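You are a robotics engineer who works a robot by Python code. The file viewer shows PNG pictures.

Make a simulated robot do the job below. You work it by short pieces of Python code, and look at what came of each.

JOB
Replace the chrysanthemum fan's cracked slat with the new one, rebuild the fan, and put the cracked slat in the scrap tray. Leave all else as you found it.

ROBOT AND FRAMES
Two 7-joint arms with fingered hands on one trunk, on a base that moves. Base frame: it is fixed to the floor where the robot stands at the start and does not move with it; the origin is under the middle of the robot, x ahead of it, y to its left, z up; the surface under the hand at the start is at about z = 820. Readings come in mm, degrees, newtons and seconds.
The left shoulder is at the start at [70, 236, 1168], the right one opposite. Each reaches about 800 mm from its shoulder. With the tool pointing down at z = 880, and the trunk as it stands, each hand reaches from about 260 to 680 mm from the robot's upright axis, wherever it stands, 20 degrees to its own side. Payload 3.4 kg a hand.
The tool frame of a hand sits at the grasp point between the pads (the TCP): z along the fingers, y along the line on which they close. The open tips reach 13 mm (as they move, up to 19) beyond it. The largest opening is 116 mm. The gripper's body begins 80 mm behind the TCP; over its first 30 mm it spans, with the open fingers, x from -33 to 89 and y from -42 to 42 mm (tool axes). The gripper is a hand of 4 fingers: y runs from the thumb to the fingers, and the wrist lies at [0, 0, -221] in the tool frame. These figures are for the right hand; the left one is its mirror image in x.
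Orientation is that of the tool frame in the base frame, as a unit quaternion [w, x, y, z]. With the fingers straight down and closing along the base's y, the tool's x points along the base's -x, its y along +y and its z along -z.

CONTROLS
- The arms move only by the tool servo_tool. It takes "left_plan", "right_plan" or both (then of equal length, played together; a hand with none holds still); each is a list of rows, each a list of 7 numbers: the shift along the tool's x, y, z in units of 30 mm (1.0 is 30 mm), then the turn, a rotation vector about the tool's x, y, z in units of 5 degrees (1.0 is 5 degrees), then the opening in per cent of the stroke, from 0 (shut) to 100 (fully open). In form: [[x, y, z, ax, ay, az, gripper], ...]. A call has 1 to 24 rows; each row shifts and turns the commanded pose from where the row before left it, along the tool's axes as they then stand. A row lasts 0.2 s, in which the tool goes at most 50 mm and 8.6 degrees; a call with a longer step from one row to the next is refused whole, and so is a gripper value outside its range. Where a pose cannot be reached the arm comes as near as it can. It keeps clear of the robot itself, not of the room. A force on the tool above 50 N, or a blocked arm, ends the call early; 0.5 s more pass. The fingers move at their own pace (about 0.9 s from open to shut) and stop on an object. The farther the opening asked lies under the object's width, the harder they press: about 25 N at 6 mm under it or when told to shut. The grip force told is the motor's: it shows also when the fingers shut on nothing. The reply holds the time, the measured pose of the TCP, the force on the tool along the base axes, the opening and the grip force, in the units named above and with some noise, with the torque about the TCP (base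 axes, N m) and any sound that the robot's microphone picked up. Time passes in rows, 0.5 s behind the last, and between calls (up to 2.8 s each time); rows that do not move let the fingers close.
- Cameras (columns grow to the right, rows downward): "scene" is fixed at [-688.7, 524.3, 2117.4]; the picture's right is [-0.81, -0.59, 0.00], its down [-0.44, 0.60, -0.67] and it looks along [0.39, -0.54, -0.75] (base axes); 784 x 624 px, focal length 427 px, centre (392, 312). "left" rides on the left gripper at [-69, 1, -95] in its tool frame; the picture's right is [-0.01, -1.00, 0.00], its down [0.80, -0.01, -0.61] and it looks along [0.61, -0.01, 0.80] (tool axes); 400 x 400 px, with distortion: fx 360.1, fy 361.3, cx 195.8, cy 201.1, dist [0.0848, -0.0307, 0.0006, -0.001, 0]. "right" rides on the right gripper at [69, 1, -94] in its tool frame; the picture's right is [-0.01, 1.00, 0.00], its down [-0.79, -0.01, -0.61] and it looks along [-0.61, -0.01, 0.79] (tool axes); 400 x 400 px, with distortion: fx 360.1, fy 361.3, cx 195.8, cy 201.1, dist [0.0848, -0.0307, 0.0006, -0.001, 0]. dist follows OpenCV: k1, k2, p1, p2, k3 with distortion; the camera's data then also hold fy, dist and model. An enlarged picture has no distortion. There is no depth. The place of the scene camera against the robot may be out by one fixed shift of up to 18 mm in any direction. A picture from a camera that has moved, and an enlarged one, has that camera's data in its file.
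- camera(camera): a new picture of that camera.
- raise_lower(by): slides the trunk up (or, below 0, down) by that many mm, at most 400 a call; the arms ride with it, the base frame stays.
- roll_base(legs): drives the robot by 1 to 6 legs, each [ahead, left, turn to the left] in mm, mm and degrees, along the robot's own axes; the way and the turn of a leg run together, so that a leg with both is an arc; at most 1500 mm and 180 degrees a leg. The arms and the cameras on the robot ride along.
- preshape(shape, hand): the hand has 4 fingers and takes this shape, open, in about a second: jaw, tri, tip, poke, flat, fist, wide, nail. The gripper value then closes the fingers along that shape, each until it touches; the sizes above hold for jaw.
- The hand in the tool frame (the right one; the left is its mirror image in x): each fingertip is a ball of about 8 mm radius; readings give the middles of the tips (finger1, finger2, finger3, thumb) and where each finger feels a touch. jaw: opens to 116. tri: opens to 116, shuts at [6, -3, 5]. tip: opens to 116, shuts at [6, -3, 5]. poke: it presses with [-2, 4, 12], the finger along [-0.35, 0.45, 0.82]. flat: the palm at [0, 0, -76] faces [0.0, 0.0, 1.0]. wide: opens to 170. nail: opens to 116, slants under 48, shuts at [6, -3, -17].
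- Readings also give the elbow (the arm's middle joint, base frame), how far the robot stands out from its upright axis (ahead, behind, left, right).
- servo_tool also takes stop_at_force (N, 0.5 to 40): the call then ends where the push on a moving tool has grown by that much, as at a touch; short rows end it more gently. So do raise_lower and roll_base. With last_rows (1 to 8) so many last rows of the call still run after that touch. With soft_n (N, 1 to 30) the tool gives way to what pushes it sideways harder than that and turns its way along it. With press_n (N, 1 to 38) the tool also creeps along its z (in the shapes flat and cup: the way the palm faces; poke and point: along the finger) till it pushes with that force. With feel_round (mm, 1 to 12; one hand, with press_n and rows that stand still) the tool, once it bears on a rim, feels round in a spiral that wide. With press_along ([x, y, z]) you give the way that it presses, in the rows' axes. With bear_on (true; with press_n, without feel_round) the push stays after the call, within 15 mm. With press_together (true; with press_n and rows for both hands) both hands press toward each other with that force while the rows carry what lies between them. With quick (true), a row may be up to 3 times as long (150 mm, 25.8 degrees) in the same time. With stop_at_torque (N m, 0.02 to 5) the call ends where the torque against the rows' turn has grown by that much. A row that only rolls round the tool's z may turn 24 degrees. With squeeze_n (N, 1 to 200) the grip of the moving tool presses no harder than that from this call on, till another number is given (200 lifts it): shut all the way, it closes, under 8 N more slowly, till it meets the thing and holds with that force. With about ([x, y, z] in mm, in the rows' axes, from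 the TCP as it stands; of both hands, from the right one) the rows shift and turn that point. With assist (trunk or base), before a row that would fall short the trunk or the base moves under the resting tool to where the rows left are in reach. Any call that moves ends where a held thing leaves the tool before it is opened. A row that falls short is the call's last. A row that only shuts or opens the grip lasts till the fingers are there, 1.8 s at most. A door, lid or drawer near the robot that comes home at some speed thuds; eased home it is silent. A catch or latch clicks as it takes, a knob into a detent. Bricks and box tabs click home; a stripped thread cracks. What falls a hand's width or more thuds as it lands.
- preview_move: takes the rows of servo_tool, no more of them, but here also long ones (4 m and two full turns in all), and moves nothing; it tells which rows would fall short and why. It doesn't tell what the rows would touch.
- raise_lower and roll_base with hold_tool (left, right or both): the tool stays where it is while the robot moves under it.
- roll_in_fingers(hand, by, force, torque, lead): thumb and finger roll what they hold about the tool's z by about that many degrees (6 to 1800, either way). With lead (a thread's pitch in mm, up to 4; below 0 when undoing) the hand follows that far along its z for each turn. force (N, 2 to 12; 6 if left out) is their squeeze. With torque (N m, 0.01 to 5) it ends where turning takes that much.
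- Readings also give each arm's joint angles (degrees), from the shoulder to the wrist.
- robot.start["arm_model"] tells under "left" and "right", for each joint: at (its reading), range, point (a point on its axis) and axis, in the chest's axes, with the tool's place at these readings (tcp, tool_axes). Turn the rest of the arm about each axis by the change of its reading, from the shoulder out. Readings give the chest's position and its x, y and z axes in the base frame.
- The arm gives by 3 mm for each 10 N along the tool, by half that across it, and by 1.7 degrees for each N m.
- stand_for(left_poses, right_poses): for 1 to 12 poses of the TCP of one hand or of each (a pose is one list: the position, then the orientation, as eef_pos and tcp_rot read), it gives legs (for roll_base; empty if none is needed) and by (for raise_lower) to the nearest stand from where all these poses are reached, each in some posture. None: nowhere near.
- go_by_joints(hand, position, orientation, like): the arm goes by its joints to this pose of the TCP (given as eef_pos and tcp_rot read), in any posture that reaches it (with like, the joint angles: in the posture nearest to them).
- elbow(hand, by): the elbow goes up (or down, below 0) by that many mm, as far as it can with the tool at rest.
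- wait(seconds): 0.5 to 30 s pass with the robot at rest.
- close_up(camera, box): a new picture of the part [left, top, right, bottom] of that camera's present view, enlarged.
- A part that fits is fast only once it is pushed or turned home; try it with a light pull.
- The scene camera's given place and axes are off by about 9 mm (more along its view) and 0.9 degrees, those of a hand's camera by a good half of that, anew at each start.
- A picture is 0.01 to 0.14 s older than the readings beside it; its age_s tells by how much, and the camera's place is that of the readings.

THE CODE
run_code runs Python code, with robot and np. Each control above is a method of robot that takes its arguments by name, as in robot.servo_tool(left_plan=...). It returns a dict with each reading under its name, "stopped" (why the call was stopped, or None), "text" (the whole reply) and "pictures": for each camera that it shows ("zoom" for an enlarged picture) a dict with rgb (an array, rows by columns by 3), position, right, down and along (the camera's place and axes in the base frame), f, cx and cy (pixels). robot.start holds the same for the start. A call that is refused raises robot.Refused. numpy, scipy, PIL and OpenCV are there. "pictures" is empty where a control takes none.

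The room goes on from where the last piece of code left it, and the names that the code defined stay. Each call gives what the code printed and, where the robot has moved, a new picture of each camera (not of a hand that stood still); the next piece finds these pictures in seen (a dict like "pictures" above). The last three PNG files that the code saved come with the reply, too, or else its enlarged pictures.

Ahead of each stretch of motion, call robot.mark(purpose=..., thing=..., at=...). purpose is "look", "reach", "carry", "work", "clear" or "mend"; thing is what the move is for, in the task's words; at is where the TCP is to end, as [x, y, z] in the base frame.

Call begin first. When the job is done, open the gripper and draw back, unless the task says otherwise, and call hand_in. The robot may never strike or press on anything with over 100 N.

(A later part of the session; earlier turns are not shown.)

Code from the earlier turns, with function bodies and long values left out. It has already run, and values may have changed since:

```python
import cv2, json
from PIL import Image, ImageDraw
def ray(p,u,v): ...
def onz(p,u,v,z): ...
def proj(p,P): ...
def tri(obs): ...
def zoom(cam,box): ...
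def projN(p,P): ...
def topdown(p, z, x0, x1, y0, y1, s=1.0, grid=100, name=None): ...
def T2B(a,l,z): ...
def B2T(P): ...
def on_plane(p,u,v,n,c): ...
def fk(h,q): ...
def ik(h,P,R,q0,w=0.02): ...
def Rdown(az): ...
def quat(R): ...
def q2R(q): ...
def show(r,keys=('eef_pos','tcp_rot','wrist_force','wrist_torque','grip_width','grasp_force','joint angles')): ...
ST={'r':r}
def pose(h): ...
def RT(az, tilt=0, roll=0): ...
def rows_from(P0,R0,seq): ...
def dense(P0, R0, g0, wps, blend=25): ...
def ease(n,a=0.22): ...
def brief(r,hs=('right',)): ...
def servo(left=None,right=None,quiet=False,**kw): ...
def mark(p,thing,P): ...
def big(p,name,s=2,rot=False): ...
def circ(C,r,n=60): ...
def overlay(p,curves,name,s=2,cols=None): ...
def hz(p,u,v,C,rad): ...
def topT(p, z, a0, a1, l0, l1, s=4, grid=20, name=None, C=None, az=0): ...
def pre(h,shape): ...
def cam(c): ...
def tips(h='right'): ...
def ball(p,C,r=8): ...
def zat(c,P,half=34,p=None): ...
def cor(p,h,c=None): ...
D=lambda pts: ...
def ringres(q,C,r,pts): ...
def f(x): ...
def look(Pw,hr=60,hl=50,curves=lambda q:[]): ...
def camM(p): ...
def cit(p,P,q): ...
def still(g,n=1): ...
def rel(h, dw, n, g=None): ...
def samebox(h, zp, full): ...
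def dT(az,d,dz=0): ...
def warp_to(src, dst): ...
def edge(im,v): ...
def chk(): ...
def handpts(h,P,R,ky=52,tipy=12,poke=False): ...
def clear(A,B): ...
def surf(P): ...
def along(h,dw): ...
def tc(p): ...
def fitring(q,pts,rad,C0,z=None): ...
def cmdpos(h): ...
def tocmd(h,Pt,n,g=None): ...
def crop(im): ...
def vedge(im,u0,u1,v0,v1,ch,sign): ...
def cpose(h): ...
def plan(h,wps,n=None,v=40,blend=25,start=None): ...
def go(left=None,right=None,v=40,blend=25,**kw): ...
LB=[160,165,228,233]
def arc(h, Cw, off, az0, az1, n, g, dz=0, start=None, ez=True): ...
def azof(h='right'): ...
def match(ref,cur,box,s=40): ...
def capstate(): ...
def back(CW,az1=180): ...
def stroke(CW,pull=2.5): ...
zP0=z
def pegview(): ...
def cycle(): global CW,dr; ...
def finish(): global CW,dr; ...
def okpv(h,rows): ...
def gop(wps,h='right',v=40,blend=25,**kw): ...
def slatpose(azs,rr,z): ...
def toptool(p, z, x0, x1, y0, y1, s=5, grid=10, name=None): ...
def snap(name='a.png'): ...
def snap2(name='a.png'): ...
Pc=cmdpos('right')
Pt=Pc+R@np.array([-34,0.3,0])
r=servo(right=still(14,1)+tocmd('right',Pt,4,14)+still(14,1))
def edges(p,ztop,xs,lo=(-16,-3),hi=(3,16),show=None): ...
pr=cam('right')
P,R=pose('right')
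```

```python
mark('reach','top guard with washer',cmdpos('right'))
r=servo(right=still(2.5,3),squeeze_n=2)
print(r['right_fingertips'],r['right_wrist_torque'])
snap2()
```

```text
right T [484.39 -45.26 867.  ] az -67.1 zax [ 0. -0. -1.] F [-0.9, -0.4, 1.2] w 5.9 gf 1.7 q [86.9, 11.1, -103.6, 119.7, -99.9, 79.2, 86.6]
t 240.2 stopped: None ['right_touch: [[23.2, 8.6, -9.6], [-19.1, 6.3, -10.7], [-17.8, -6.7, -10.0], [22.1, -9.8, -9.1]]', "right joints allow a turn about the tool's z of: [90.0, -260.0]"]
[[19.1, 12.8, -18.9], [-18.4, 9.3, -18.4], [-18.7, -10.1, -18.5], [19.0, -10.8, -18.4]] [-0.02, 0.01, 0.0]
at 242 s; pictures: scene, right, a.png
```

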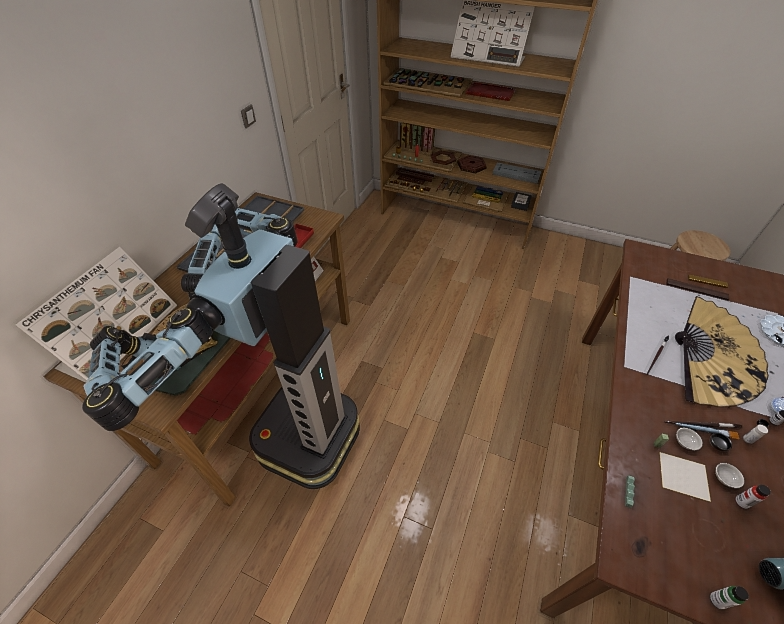

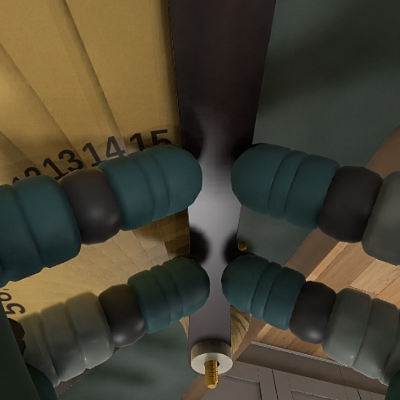

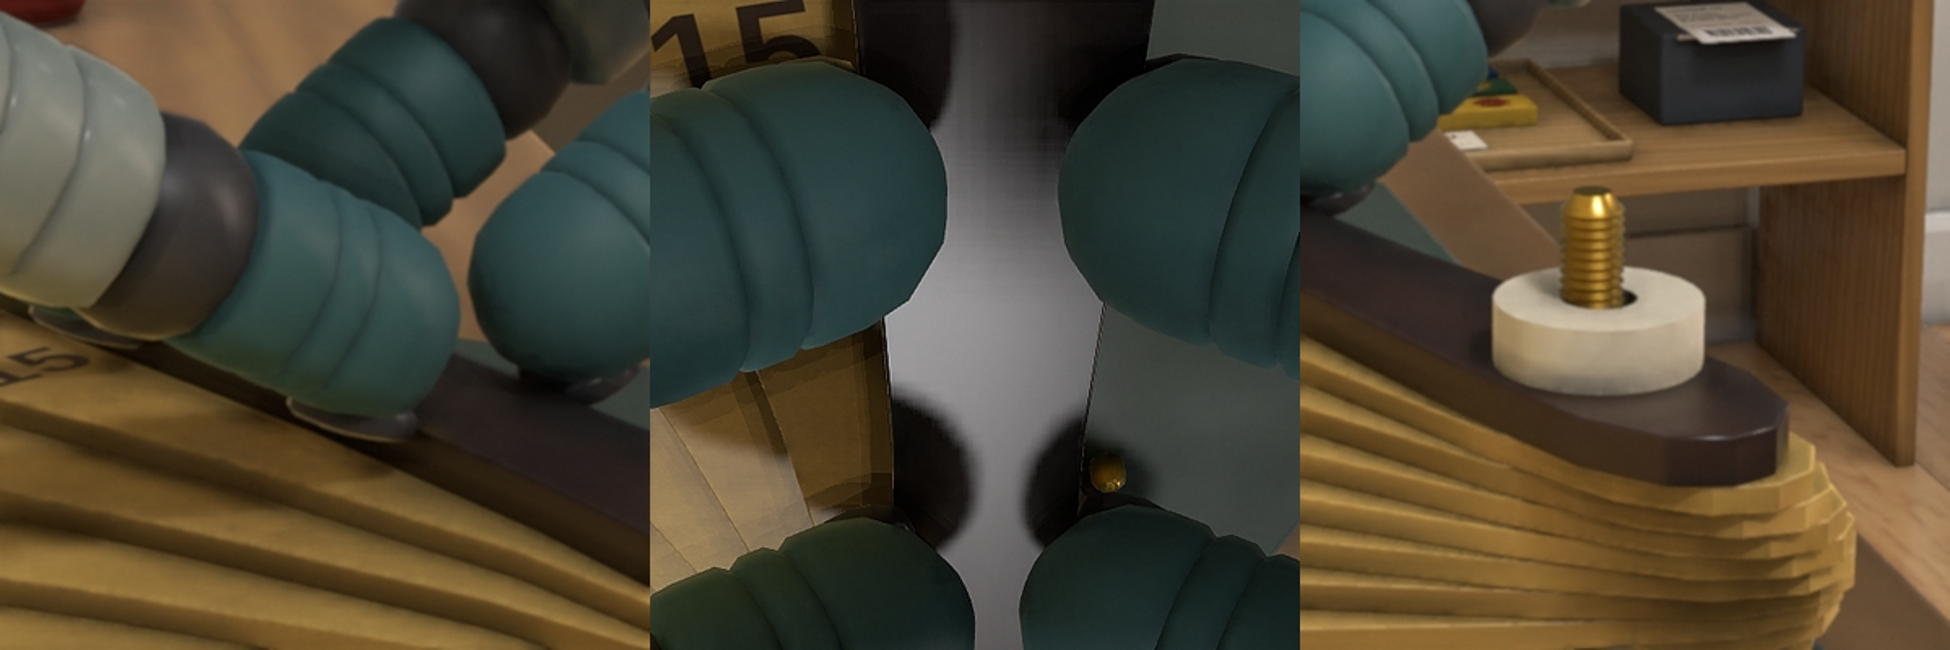

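```python
P,R=pose('right');Pc=cmdpos('right');print(B2T(Pc))
gPic0=zoom('right',[170,310,250,390])
GP=dict(guard=dict(P=Pc+R@np.array([0,0.6,0]),az=-67.2))
Pt=Pc+R@np.array([0,0.7,0])+[0,0,6]
mark('carry','top guard with washer',Pt+[0,0,20])
r=servo(right=tocmd('right',Pc+R@np.array([0,0.7,0])+[0,0,1.5],1)+rel('right',[0,0,4.5],2))
print(r['right_fingertips'],r['right_wrist_torque'])
snap2()
```

```text
[482.68 -46.02 866.45]
right T [482.29 -45.5  870.  ] az -67.1 zax [-0.  0. -1.] F [-0.2, 0.4, 0.3] w 3.5 gf 2.2 q [87.2, 11.2, -103.2, 120.2, -99.6, 79.5, 87.0]
t 243.2 stopped: stopped in row 3 (right hand): the held thing left the tool; the commanded pose is now the measured one ["right joints allow a turn about the tool's z of: [90.0, -260.0]", 'stopped in row 3 (right hand): the held thing left the tool; the commanded pose is now the measured one']
[[18.6, 9.4, -18.5], [-19.5, 9.0, -17.7], [-18.3, -8.4, -18.0], [20.0, -9.4, -18.0]] [0.0, -0.01, 0.0]
at 243 s; pictures: scene, a.png
```

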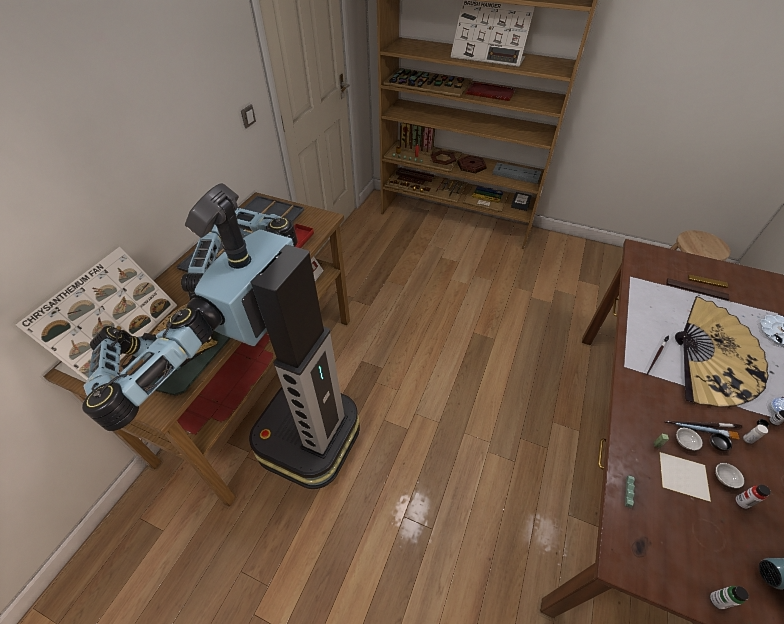

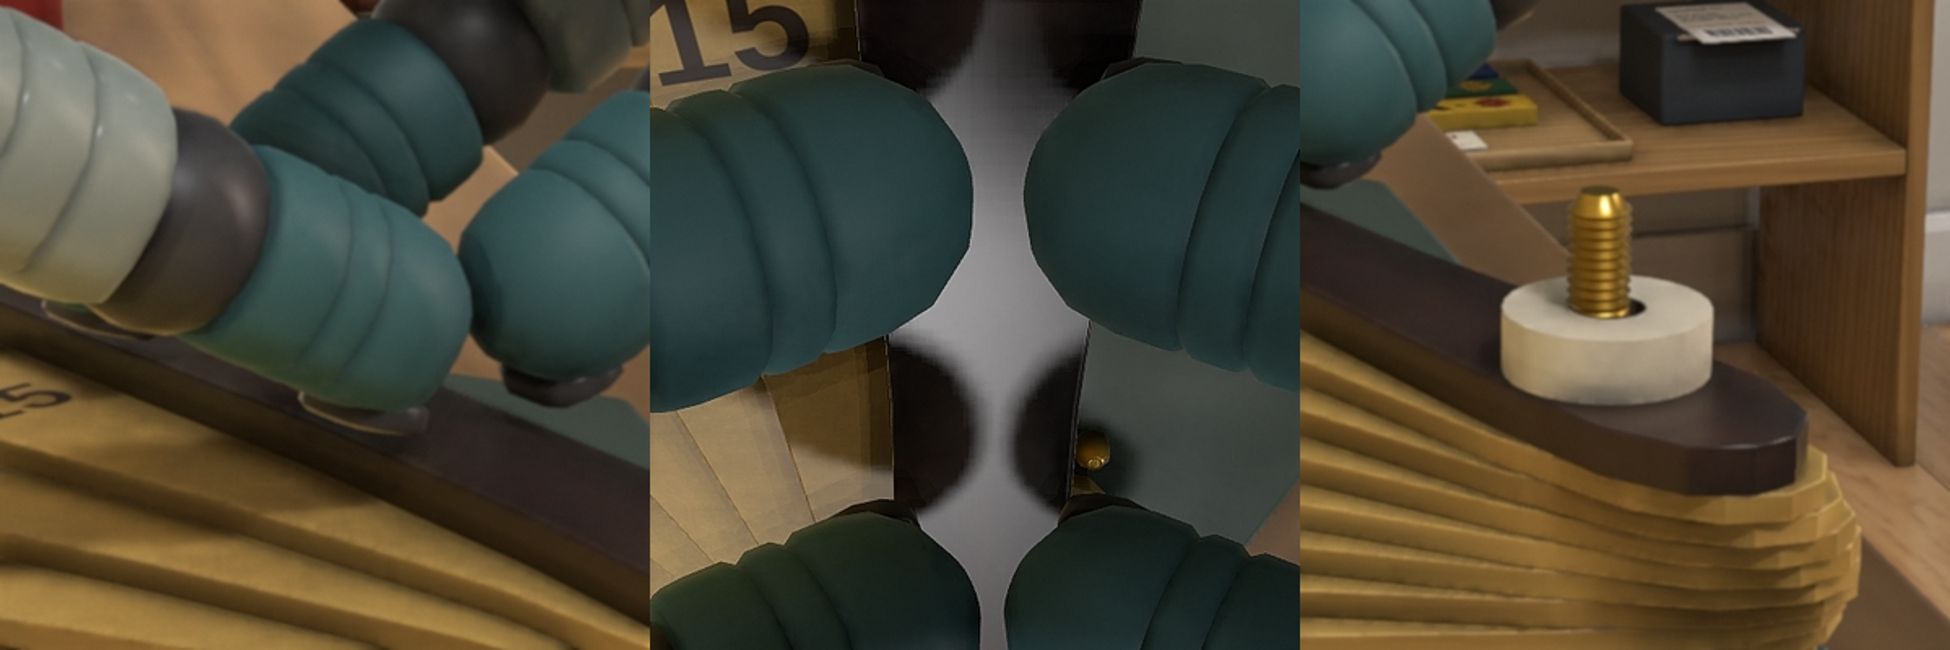

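```python
pr=cam('right');P,R=pose('right');print(B2T(P),B2T(cmdpos('right')))
print(edges(pr,877.5,[45,35,-5,-10,-55],hi=(3,10.5)))
toptool(pr,P[2]-877.5,-100,50,-40,40,s=6,grid=10,name='b.png')
pl=cam('left')
LBIG=[165,170,305,310]
zz=zoom('left',LBIG);Image.fromarray(zz['rgb'][::-1,::-1]).resize((1000,1000),Image.BICUBIC).save('a.png')
zz=zoom('left',[150,80,260,190]);Image.fromarray(np.hstack([zP0['rgb'][::-1,::-1],zz['rgb'][::-1,::-1]])).resize((1600,800),Image.BICUBIC).save('c.png')
```

```text
[482.29 -45.5  870.  ] [481.75 -46.19 870.95]
[(45, np.float64(-11.5), np.float64(9.9), np.float64(-0.8), np.float64(21.4)), (35, np.float64(-9.3), np.float64(9.3), np.float64(-0.0), np.float64(18.6)), (-5, np.float64(-7.5), np.float64(6.8), np.float64(-0.35), np.float64(14.3)), (-10, np.float64(-15.9), np.float64(6.8), np.float64(-4.55), np.float64(22.7)), (-55, np.float64(-10.7), np.float64(10.0), np.float64(-0.35), np.float64(20.7))]
at 243 s; pictures: scene, b.png, a.png, c.png
```

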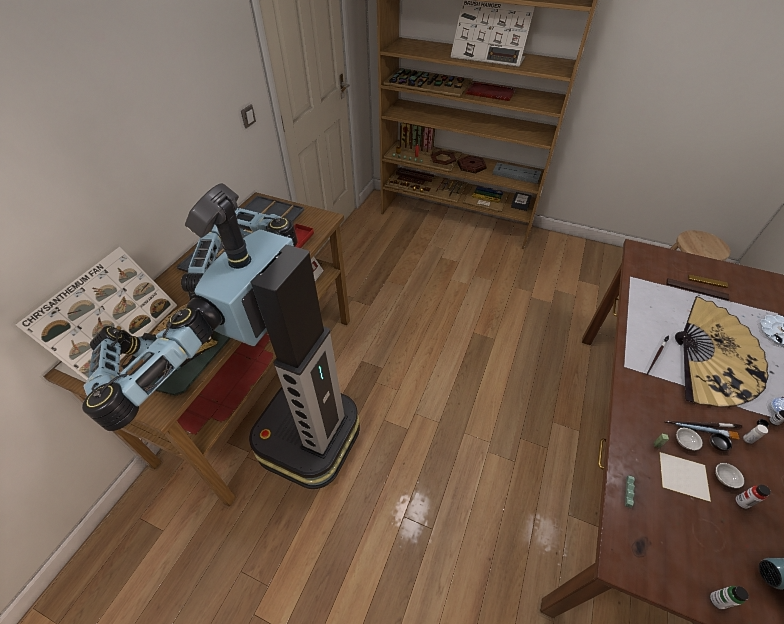

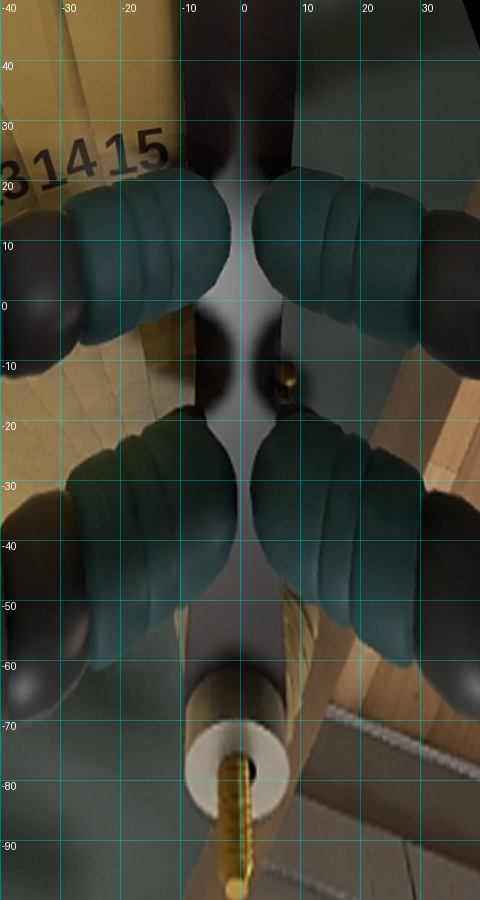

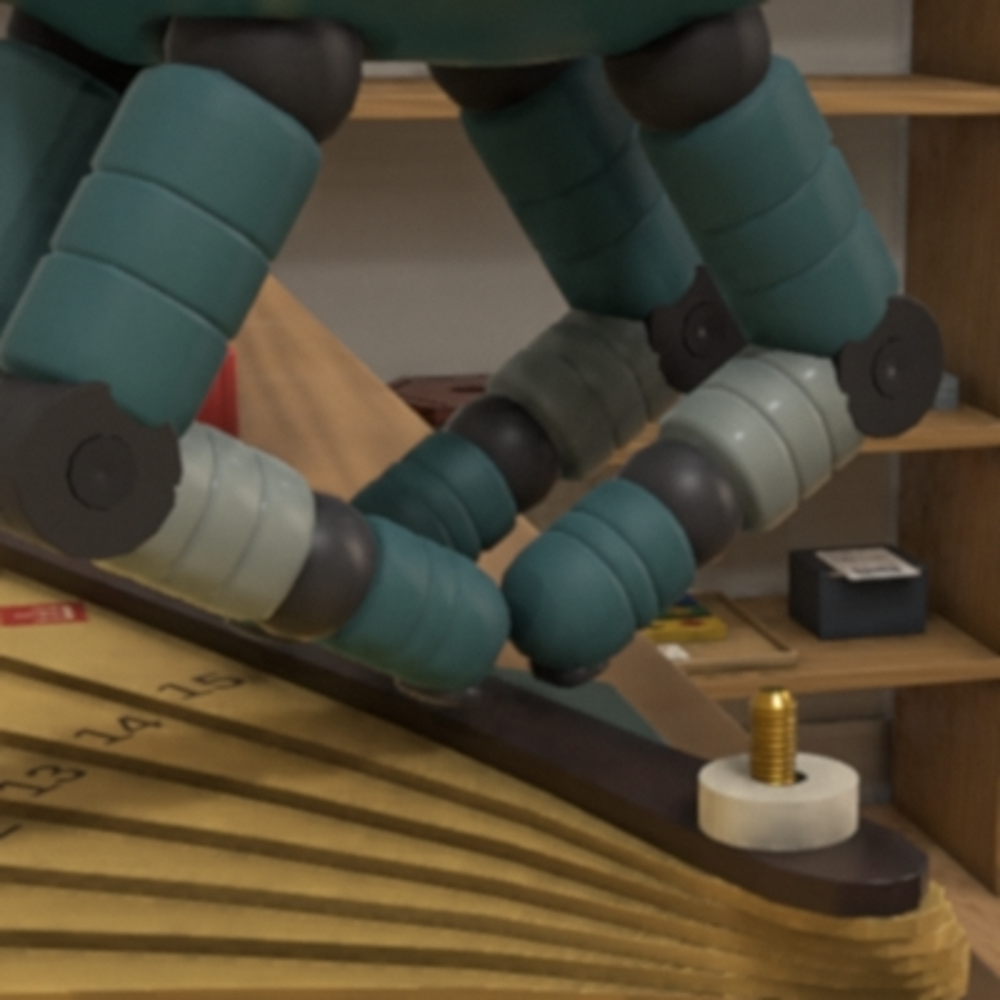

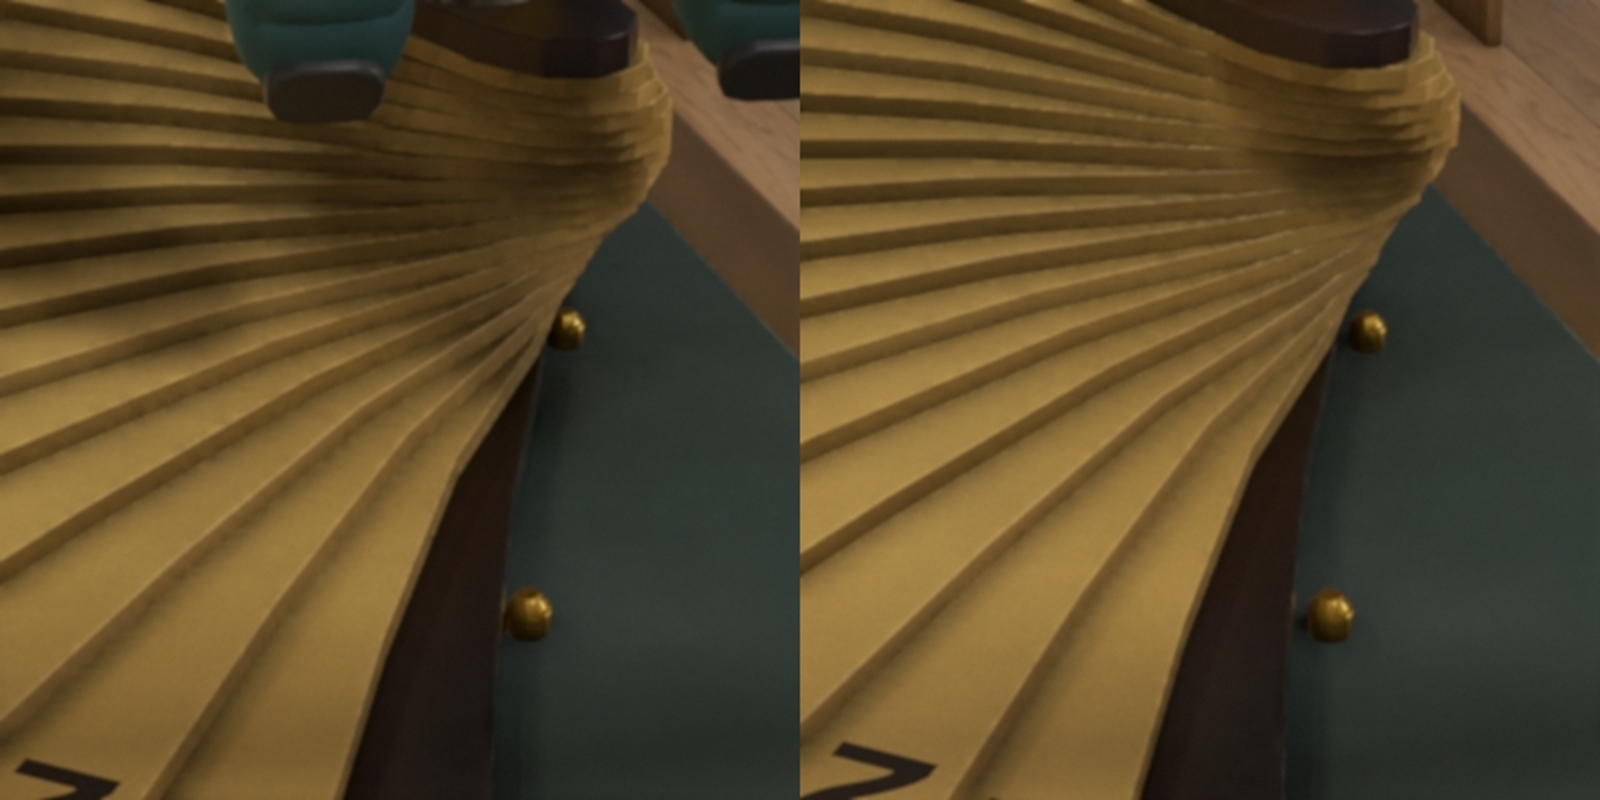

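```python
P,R=pose('right');Pc=cmdpos('right')
Pt=Pc+R@np.array([2,0.45,0]);Pt[2]=865.7
mark('mend','top guard with washer',Pt)
rows=still(12,1)+plan('right',[(Pt,RT(-67.3,0,-4),12)],n=3,start=(Pc,R))
for q in rows:q[6]=12.
r=servo(right=rows)
r=servo(right=still(12,4),press_n=2.5)
print(r['right_fingertips'],r['right_wrist_torque'],B2T(cmdpos('right')))
LM=[205,205,275,275]
def snap3(name='a.png',box=None):
    zs=[zoom('left',box or LM)['rgb'][::-1,::-1],zoom('right',[130,130,290,290])['rgb'],zoom('left',LB)['rgb'][::-1,::-1]]
    Image.fromarray(np.hstack(zs)).resize((1950,650),Image.BICUBIC).save(name);return zs
print(proj(cam('left'),np.mean(tips(),0)))
LM=[212,190,272,250]
S0=snap3()
```

```text
right T [483.21 -47.35 865.3 ] az -67.3 zax [-0.06 -0.04 -1.  ] F [-0.3, -0.8, 1.7] w 13.7 gf 0.1 q [86.0, 10.9, -102.9, 116.9, -96.1, 80.1, 83.5]
t 244.5 stopped: None ['right_touch: [-, -, [-20.5, -12.1, -8.9], [18.6, -12.4, -8.8]]', "right joints allow a turn about the tool's z of: [90.0, -250.0]"]
right T [483.36 -47.59 865.  ] az -67.2 zax [-0.05 -0.04 -1.  ] F [0.3, 0.3, 2.1] w 13.8 gf 0.0 q [86.0, 10.9, -103.0, 116.9, -96.1, 80.1, 83.5]
t 245.8 stopped: None ["right joints allow a turn about the tool's z of: [90.0, -250.0]"]
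[[18.6, 15.2, -18.0], [-18.5, 15.2, -17.0], [-19.2, -14.8, -18.2], [19.0, -14.9, -16.6]] [0.02, -0.06, 0.03] [482.63 -48.07 863.83]
[249.71 220.4 ]
at 248 s; pictures: scene, right, a.png
```

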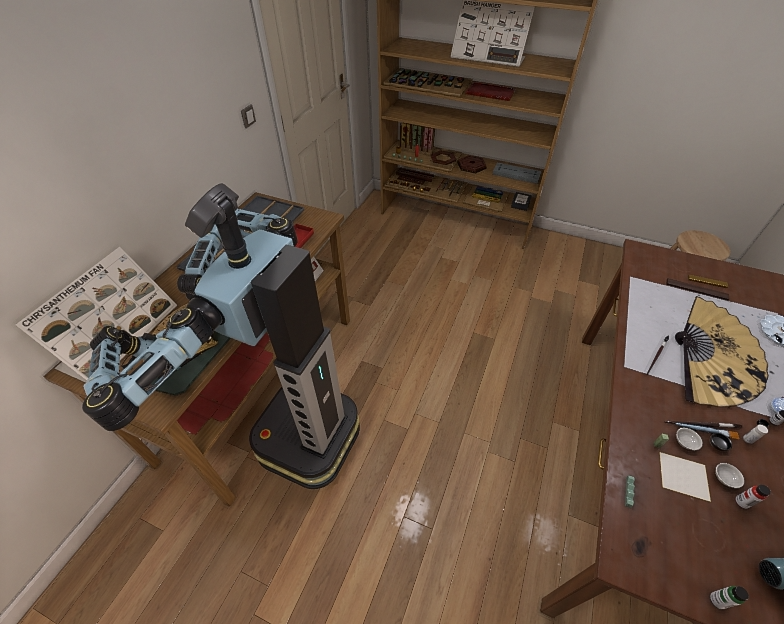

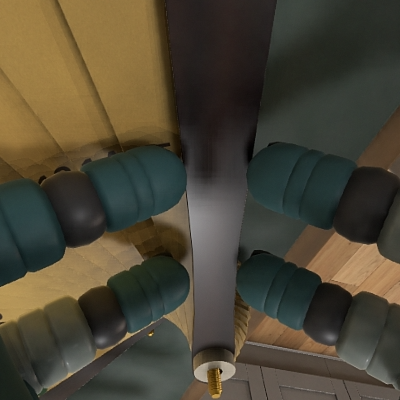

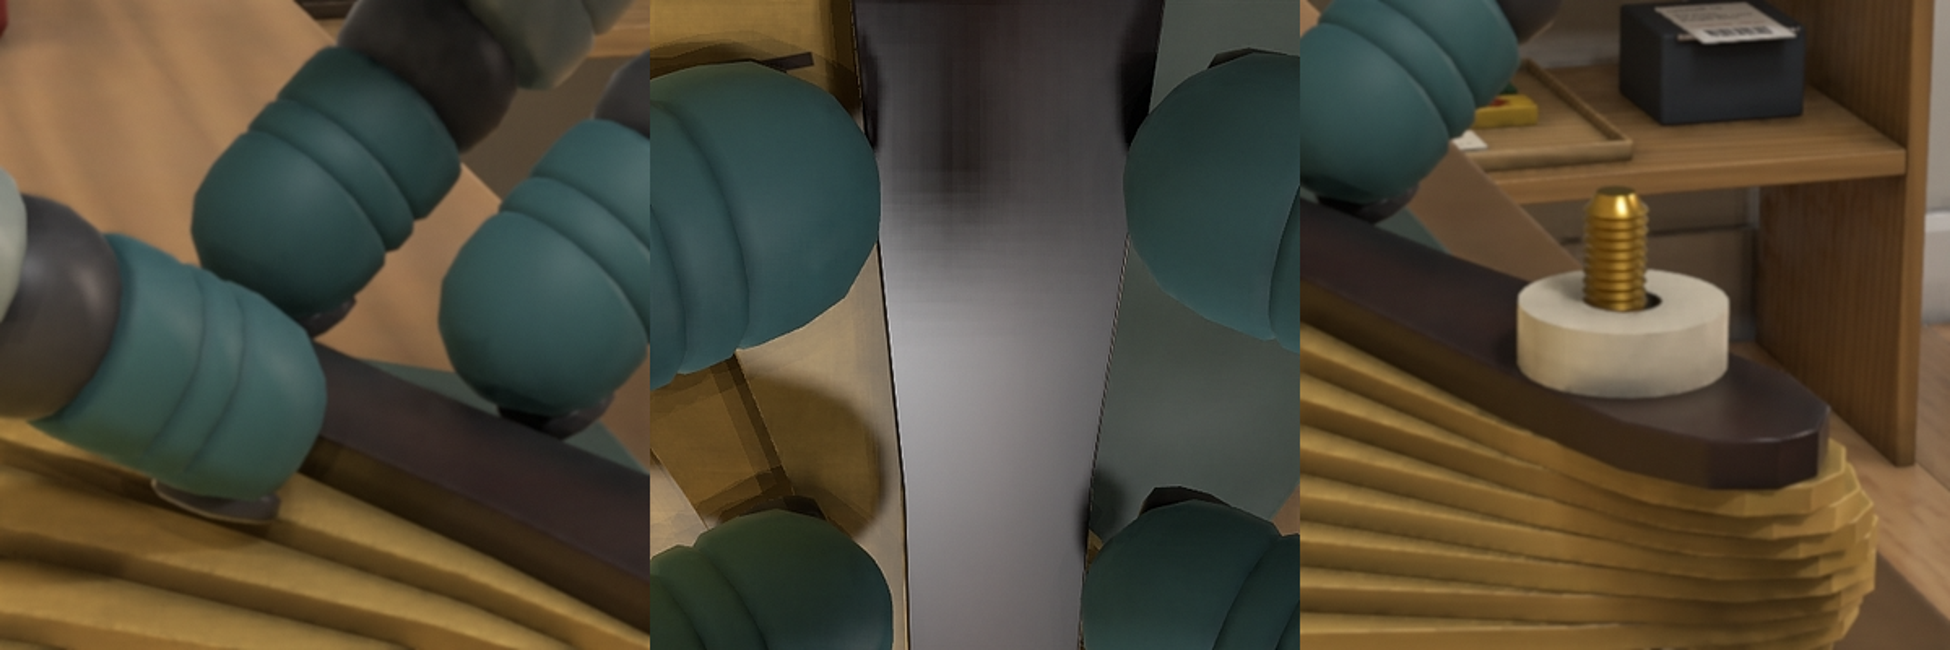

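```python
zz=zoom('left',[150,80,260,190]);z2=zoom('left',[232,190,262,220])
Image.fromarray(np.hstack([zP0['rgb'][::-1,::-1],zz['rgb'][::-1,::-1],z2['rgb'][::-1,::-1]])).resize((1950,650),Image.BICUBIC).save('c.png')
pr=cam('right');P,R=pose('right')
toptool(pr,-12.5,-100,50,-40,40,s=6,grid=10,name='b.png')
```

```text
at 254 s; pictures: c.png, b.png
```

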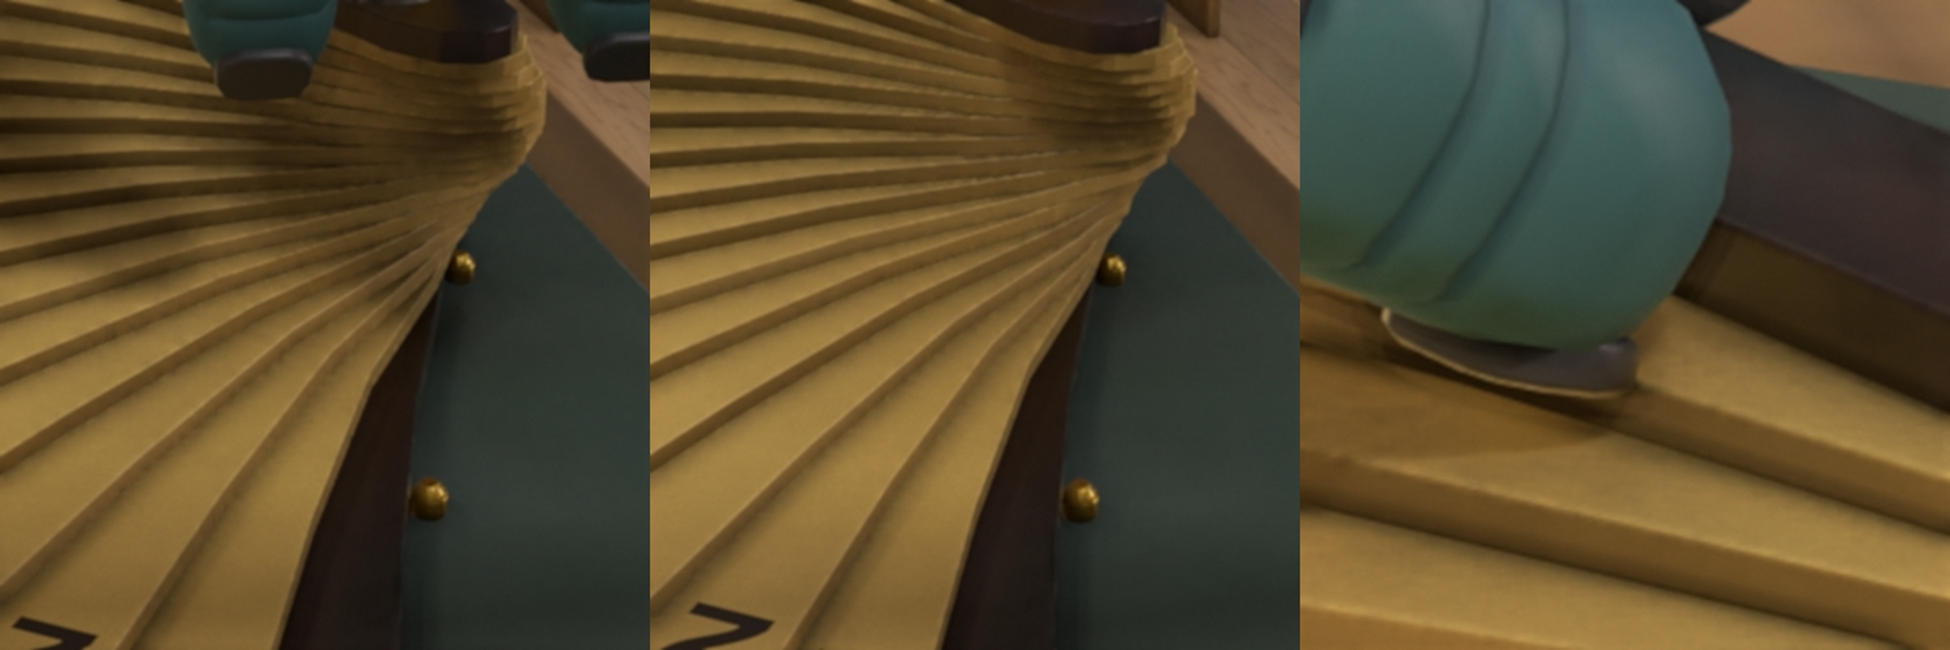

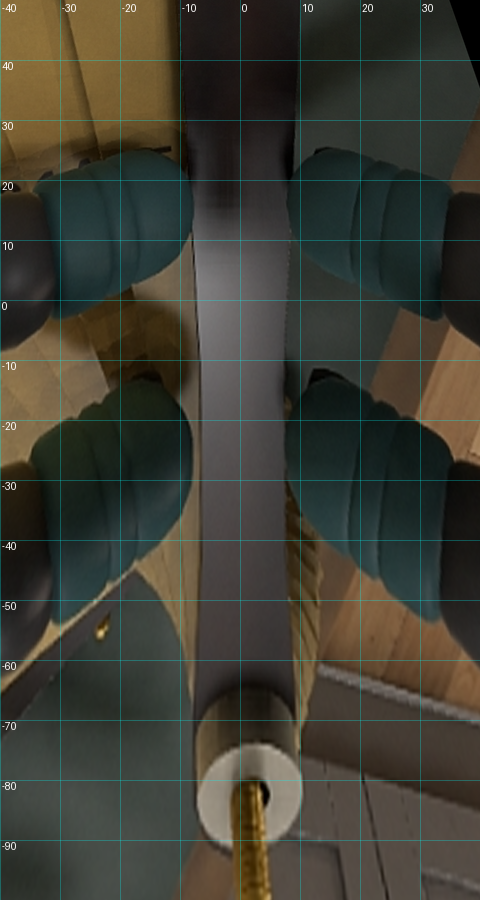

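```python
r=servo(right=still(0,3),squeeze_n=2)
print(r['right_fingertips'],r['right_wrist_torque'])
S1=snap3()
z2=zoom('left',[226,192,256,222]);z3=zoom('right',[165,235,265,335]);z4=zoom('right',[150,120,280,250])
Image.fromarray(np.hstack([z2['rgb'][::-1,::-1],z3['rgb'],z4['rgb']])).resize((1950,650),Image.BICUBIC).save('c.png')
```

```text
right T [482.94 -48.11 864.8 ] az -67.2 zax [-0.06 -0.04 -1.  ] F [-1.7, -0.6, 0.7] w 2.8 gf 2.2 q [85.9, 10.9, -103.1, 117.0, -96.2, 80.0, 83.5]
t 258.2 stopped: None ["right joints allow a turn about the tool's z of: [90.0, -250.0]"]
[[18.7, 9.3, -17.4], [-19.2, 8.1, -18.8], [-19.3, -8.2, -18.8], [19.3, -9.2, -17.7]] [-0.03, 0.0, -0.03]
at 263 s; pictures: scene, right, a.png, c.png
```

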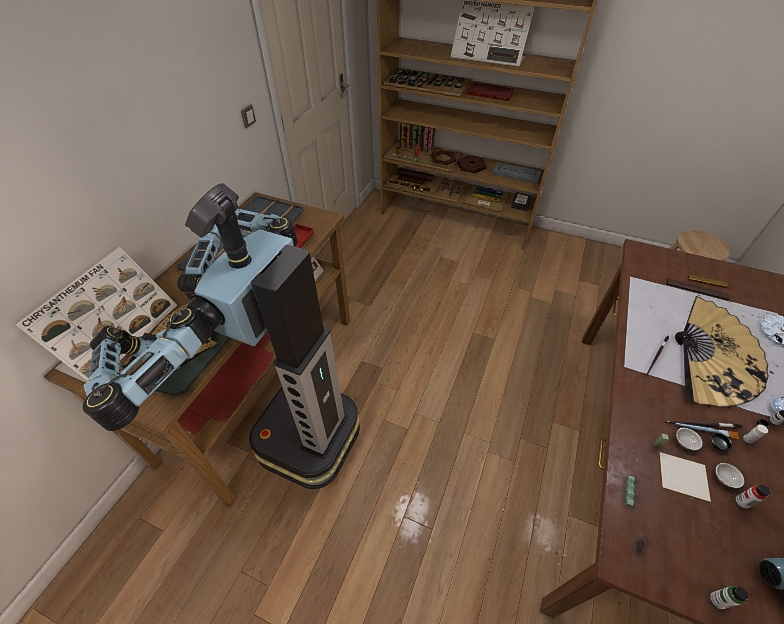

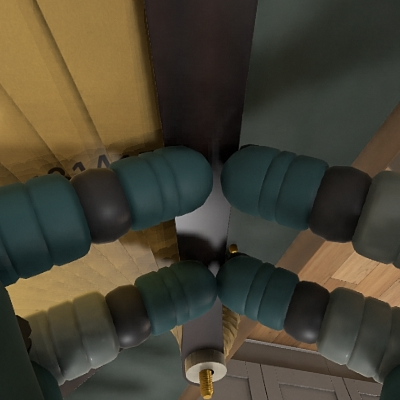

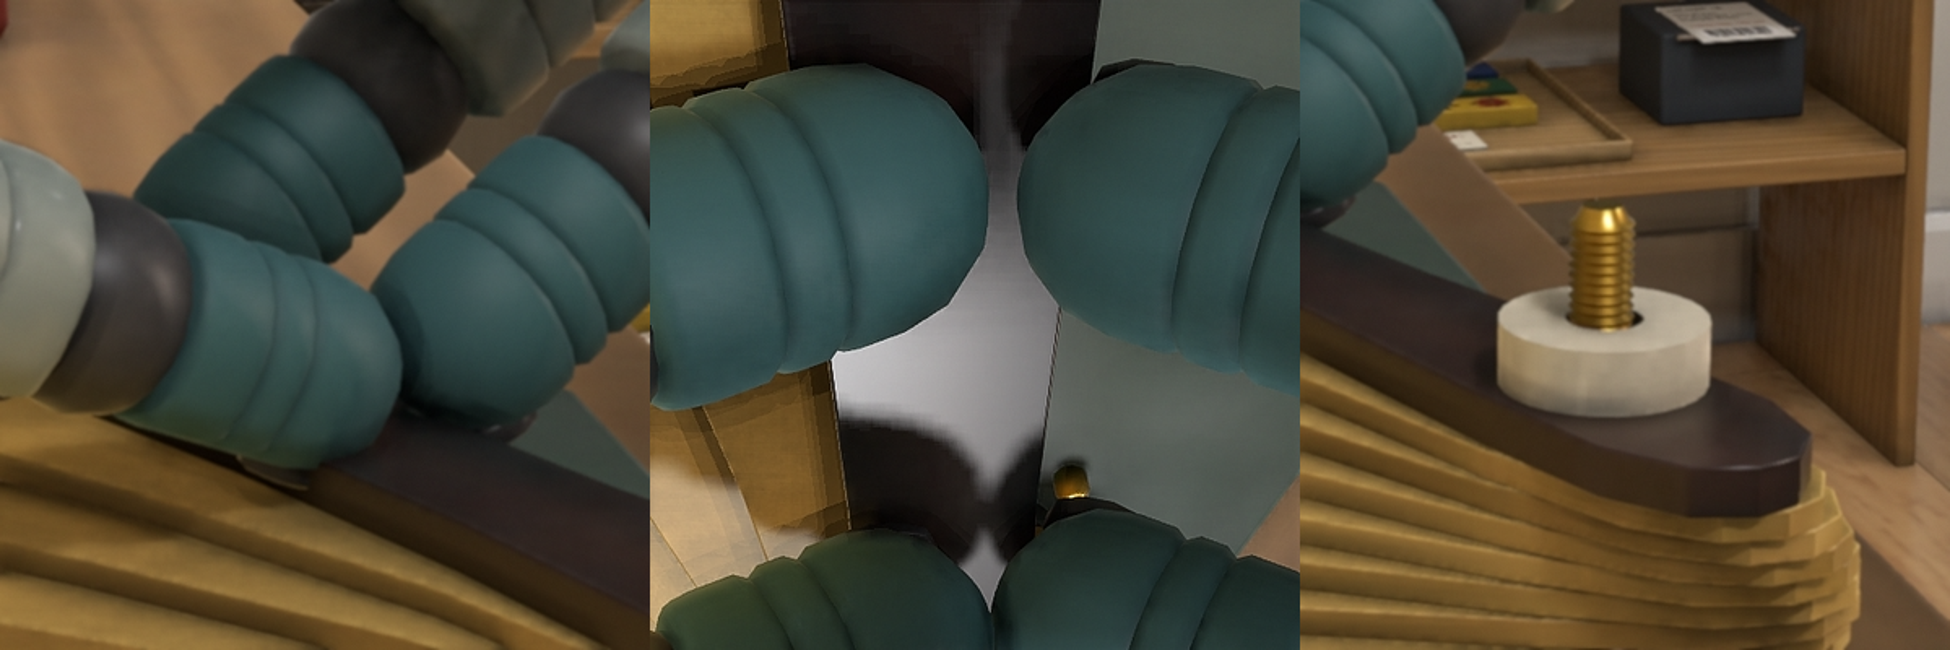

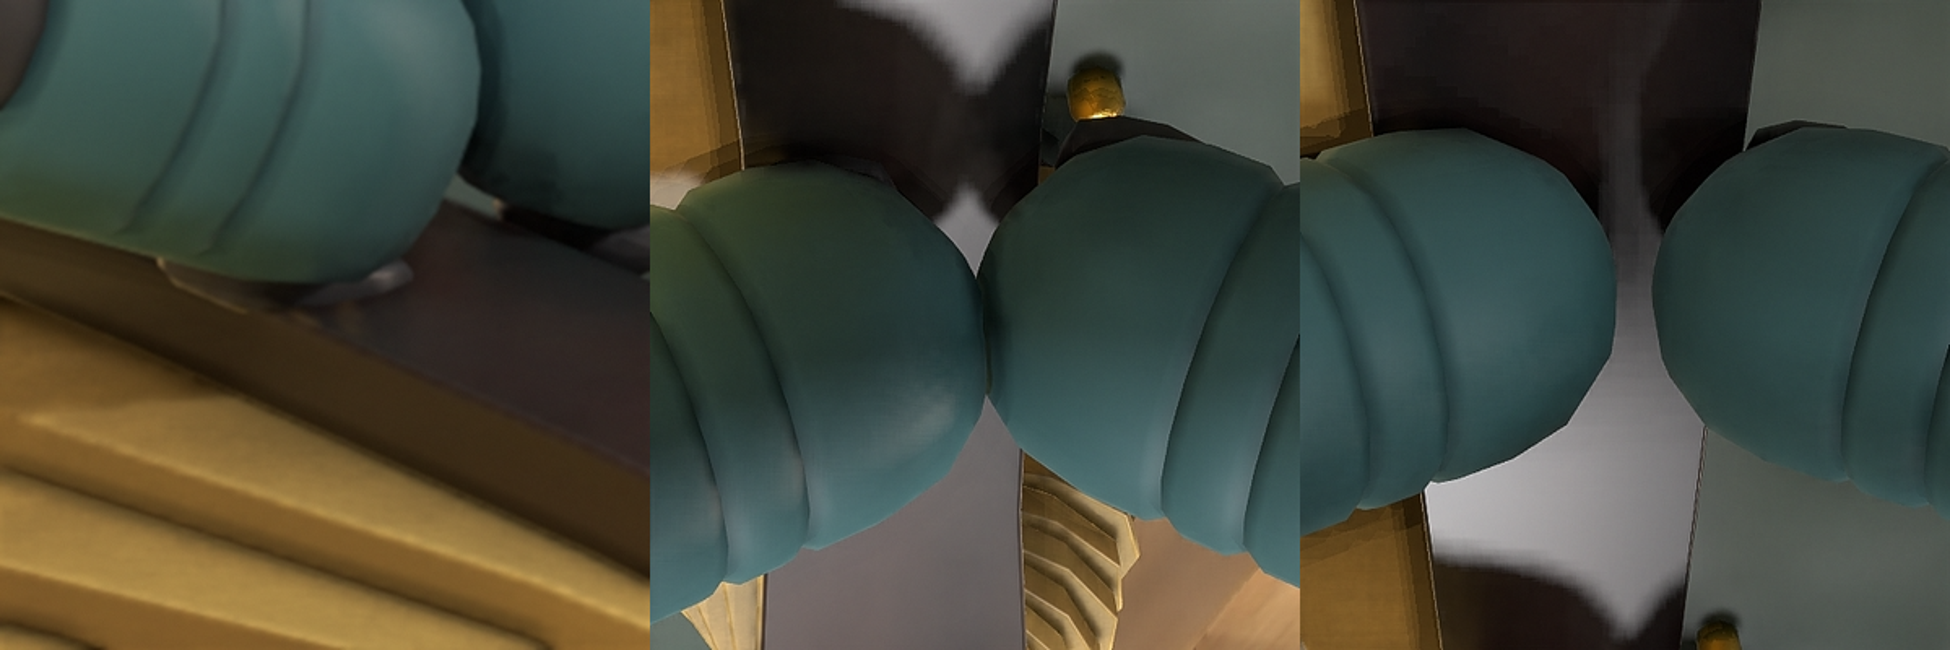

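```python
zz=zoom('left',[150,80,260,190]);z2=zoom('left',[226,192,256,222]);z5=zoom('left',[250,200,290,240])
Image.fromarray(np.hstack([zz['rgb'][::-1,::-1],z2['rgb'][::-1,::-1],z5['rgb'][::-1,::-1]])).resize((1950,650),Image.BICUBIC).save('c.png')
S2=snap3()
r=robot.wait(seconds=0.5);ST['r']=r;brief(r);print(r['right_fingertips'],r['right_wrist_torque'])
```

```text
right T [481.89 -48.18 866.8 ] az -67.3 zax [-0.06 -0.04 -1.  ] F [-1.0, -0.6, 2.8] w 2.4 gf 1.8 q [86.0, 11.1, -102.9, 117.1, -96.1, 79.9, 83.4]
t 271.6 stopped: None ['right_touch: [[23.5, 5.9, -10.2], -, [-19.2, -4.0, -12.0], -]']
[[19.5, 8.7, -18.3], [-18.7, 8.1, -17.7], [-19.2, -6.5, -19.1], [19.3, -9.2, -17.7]] [0.04, -0.02, -0.02]
at 272 s; pictures: scene, c.png, a.png
```

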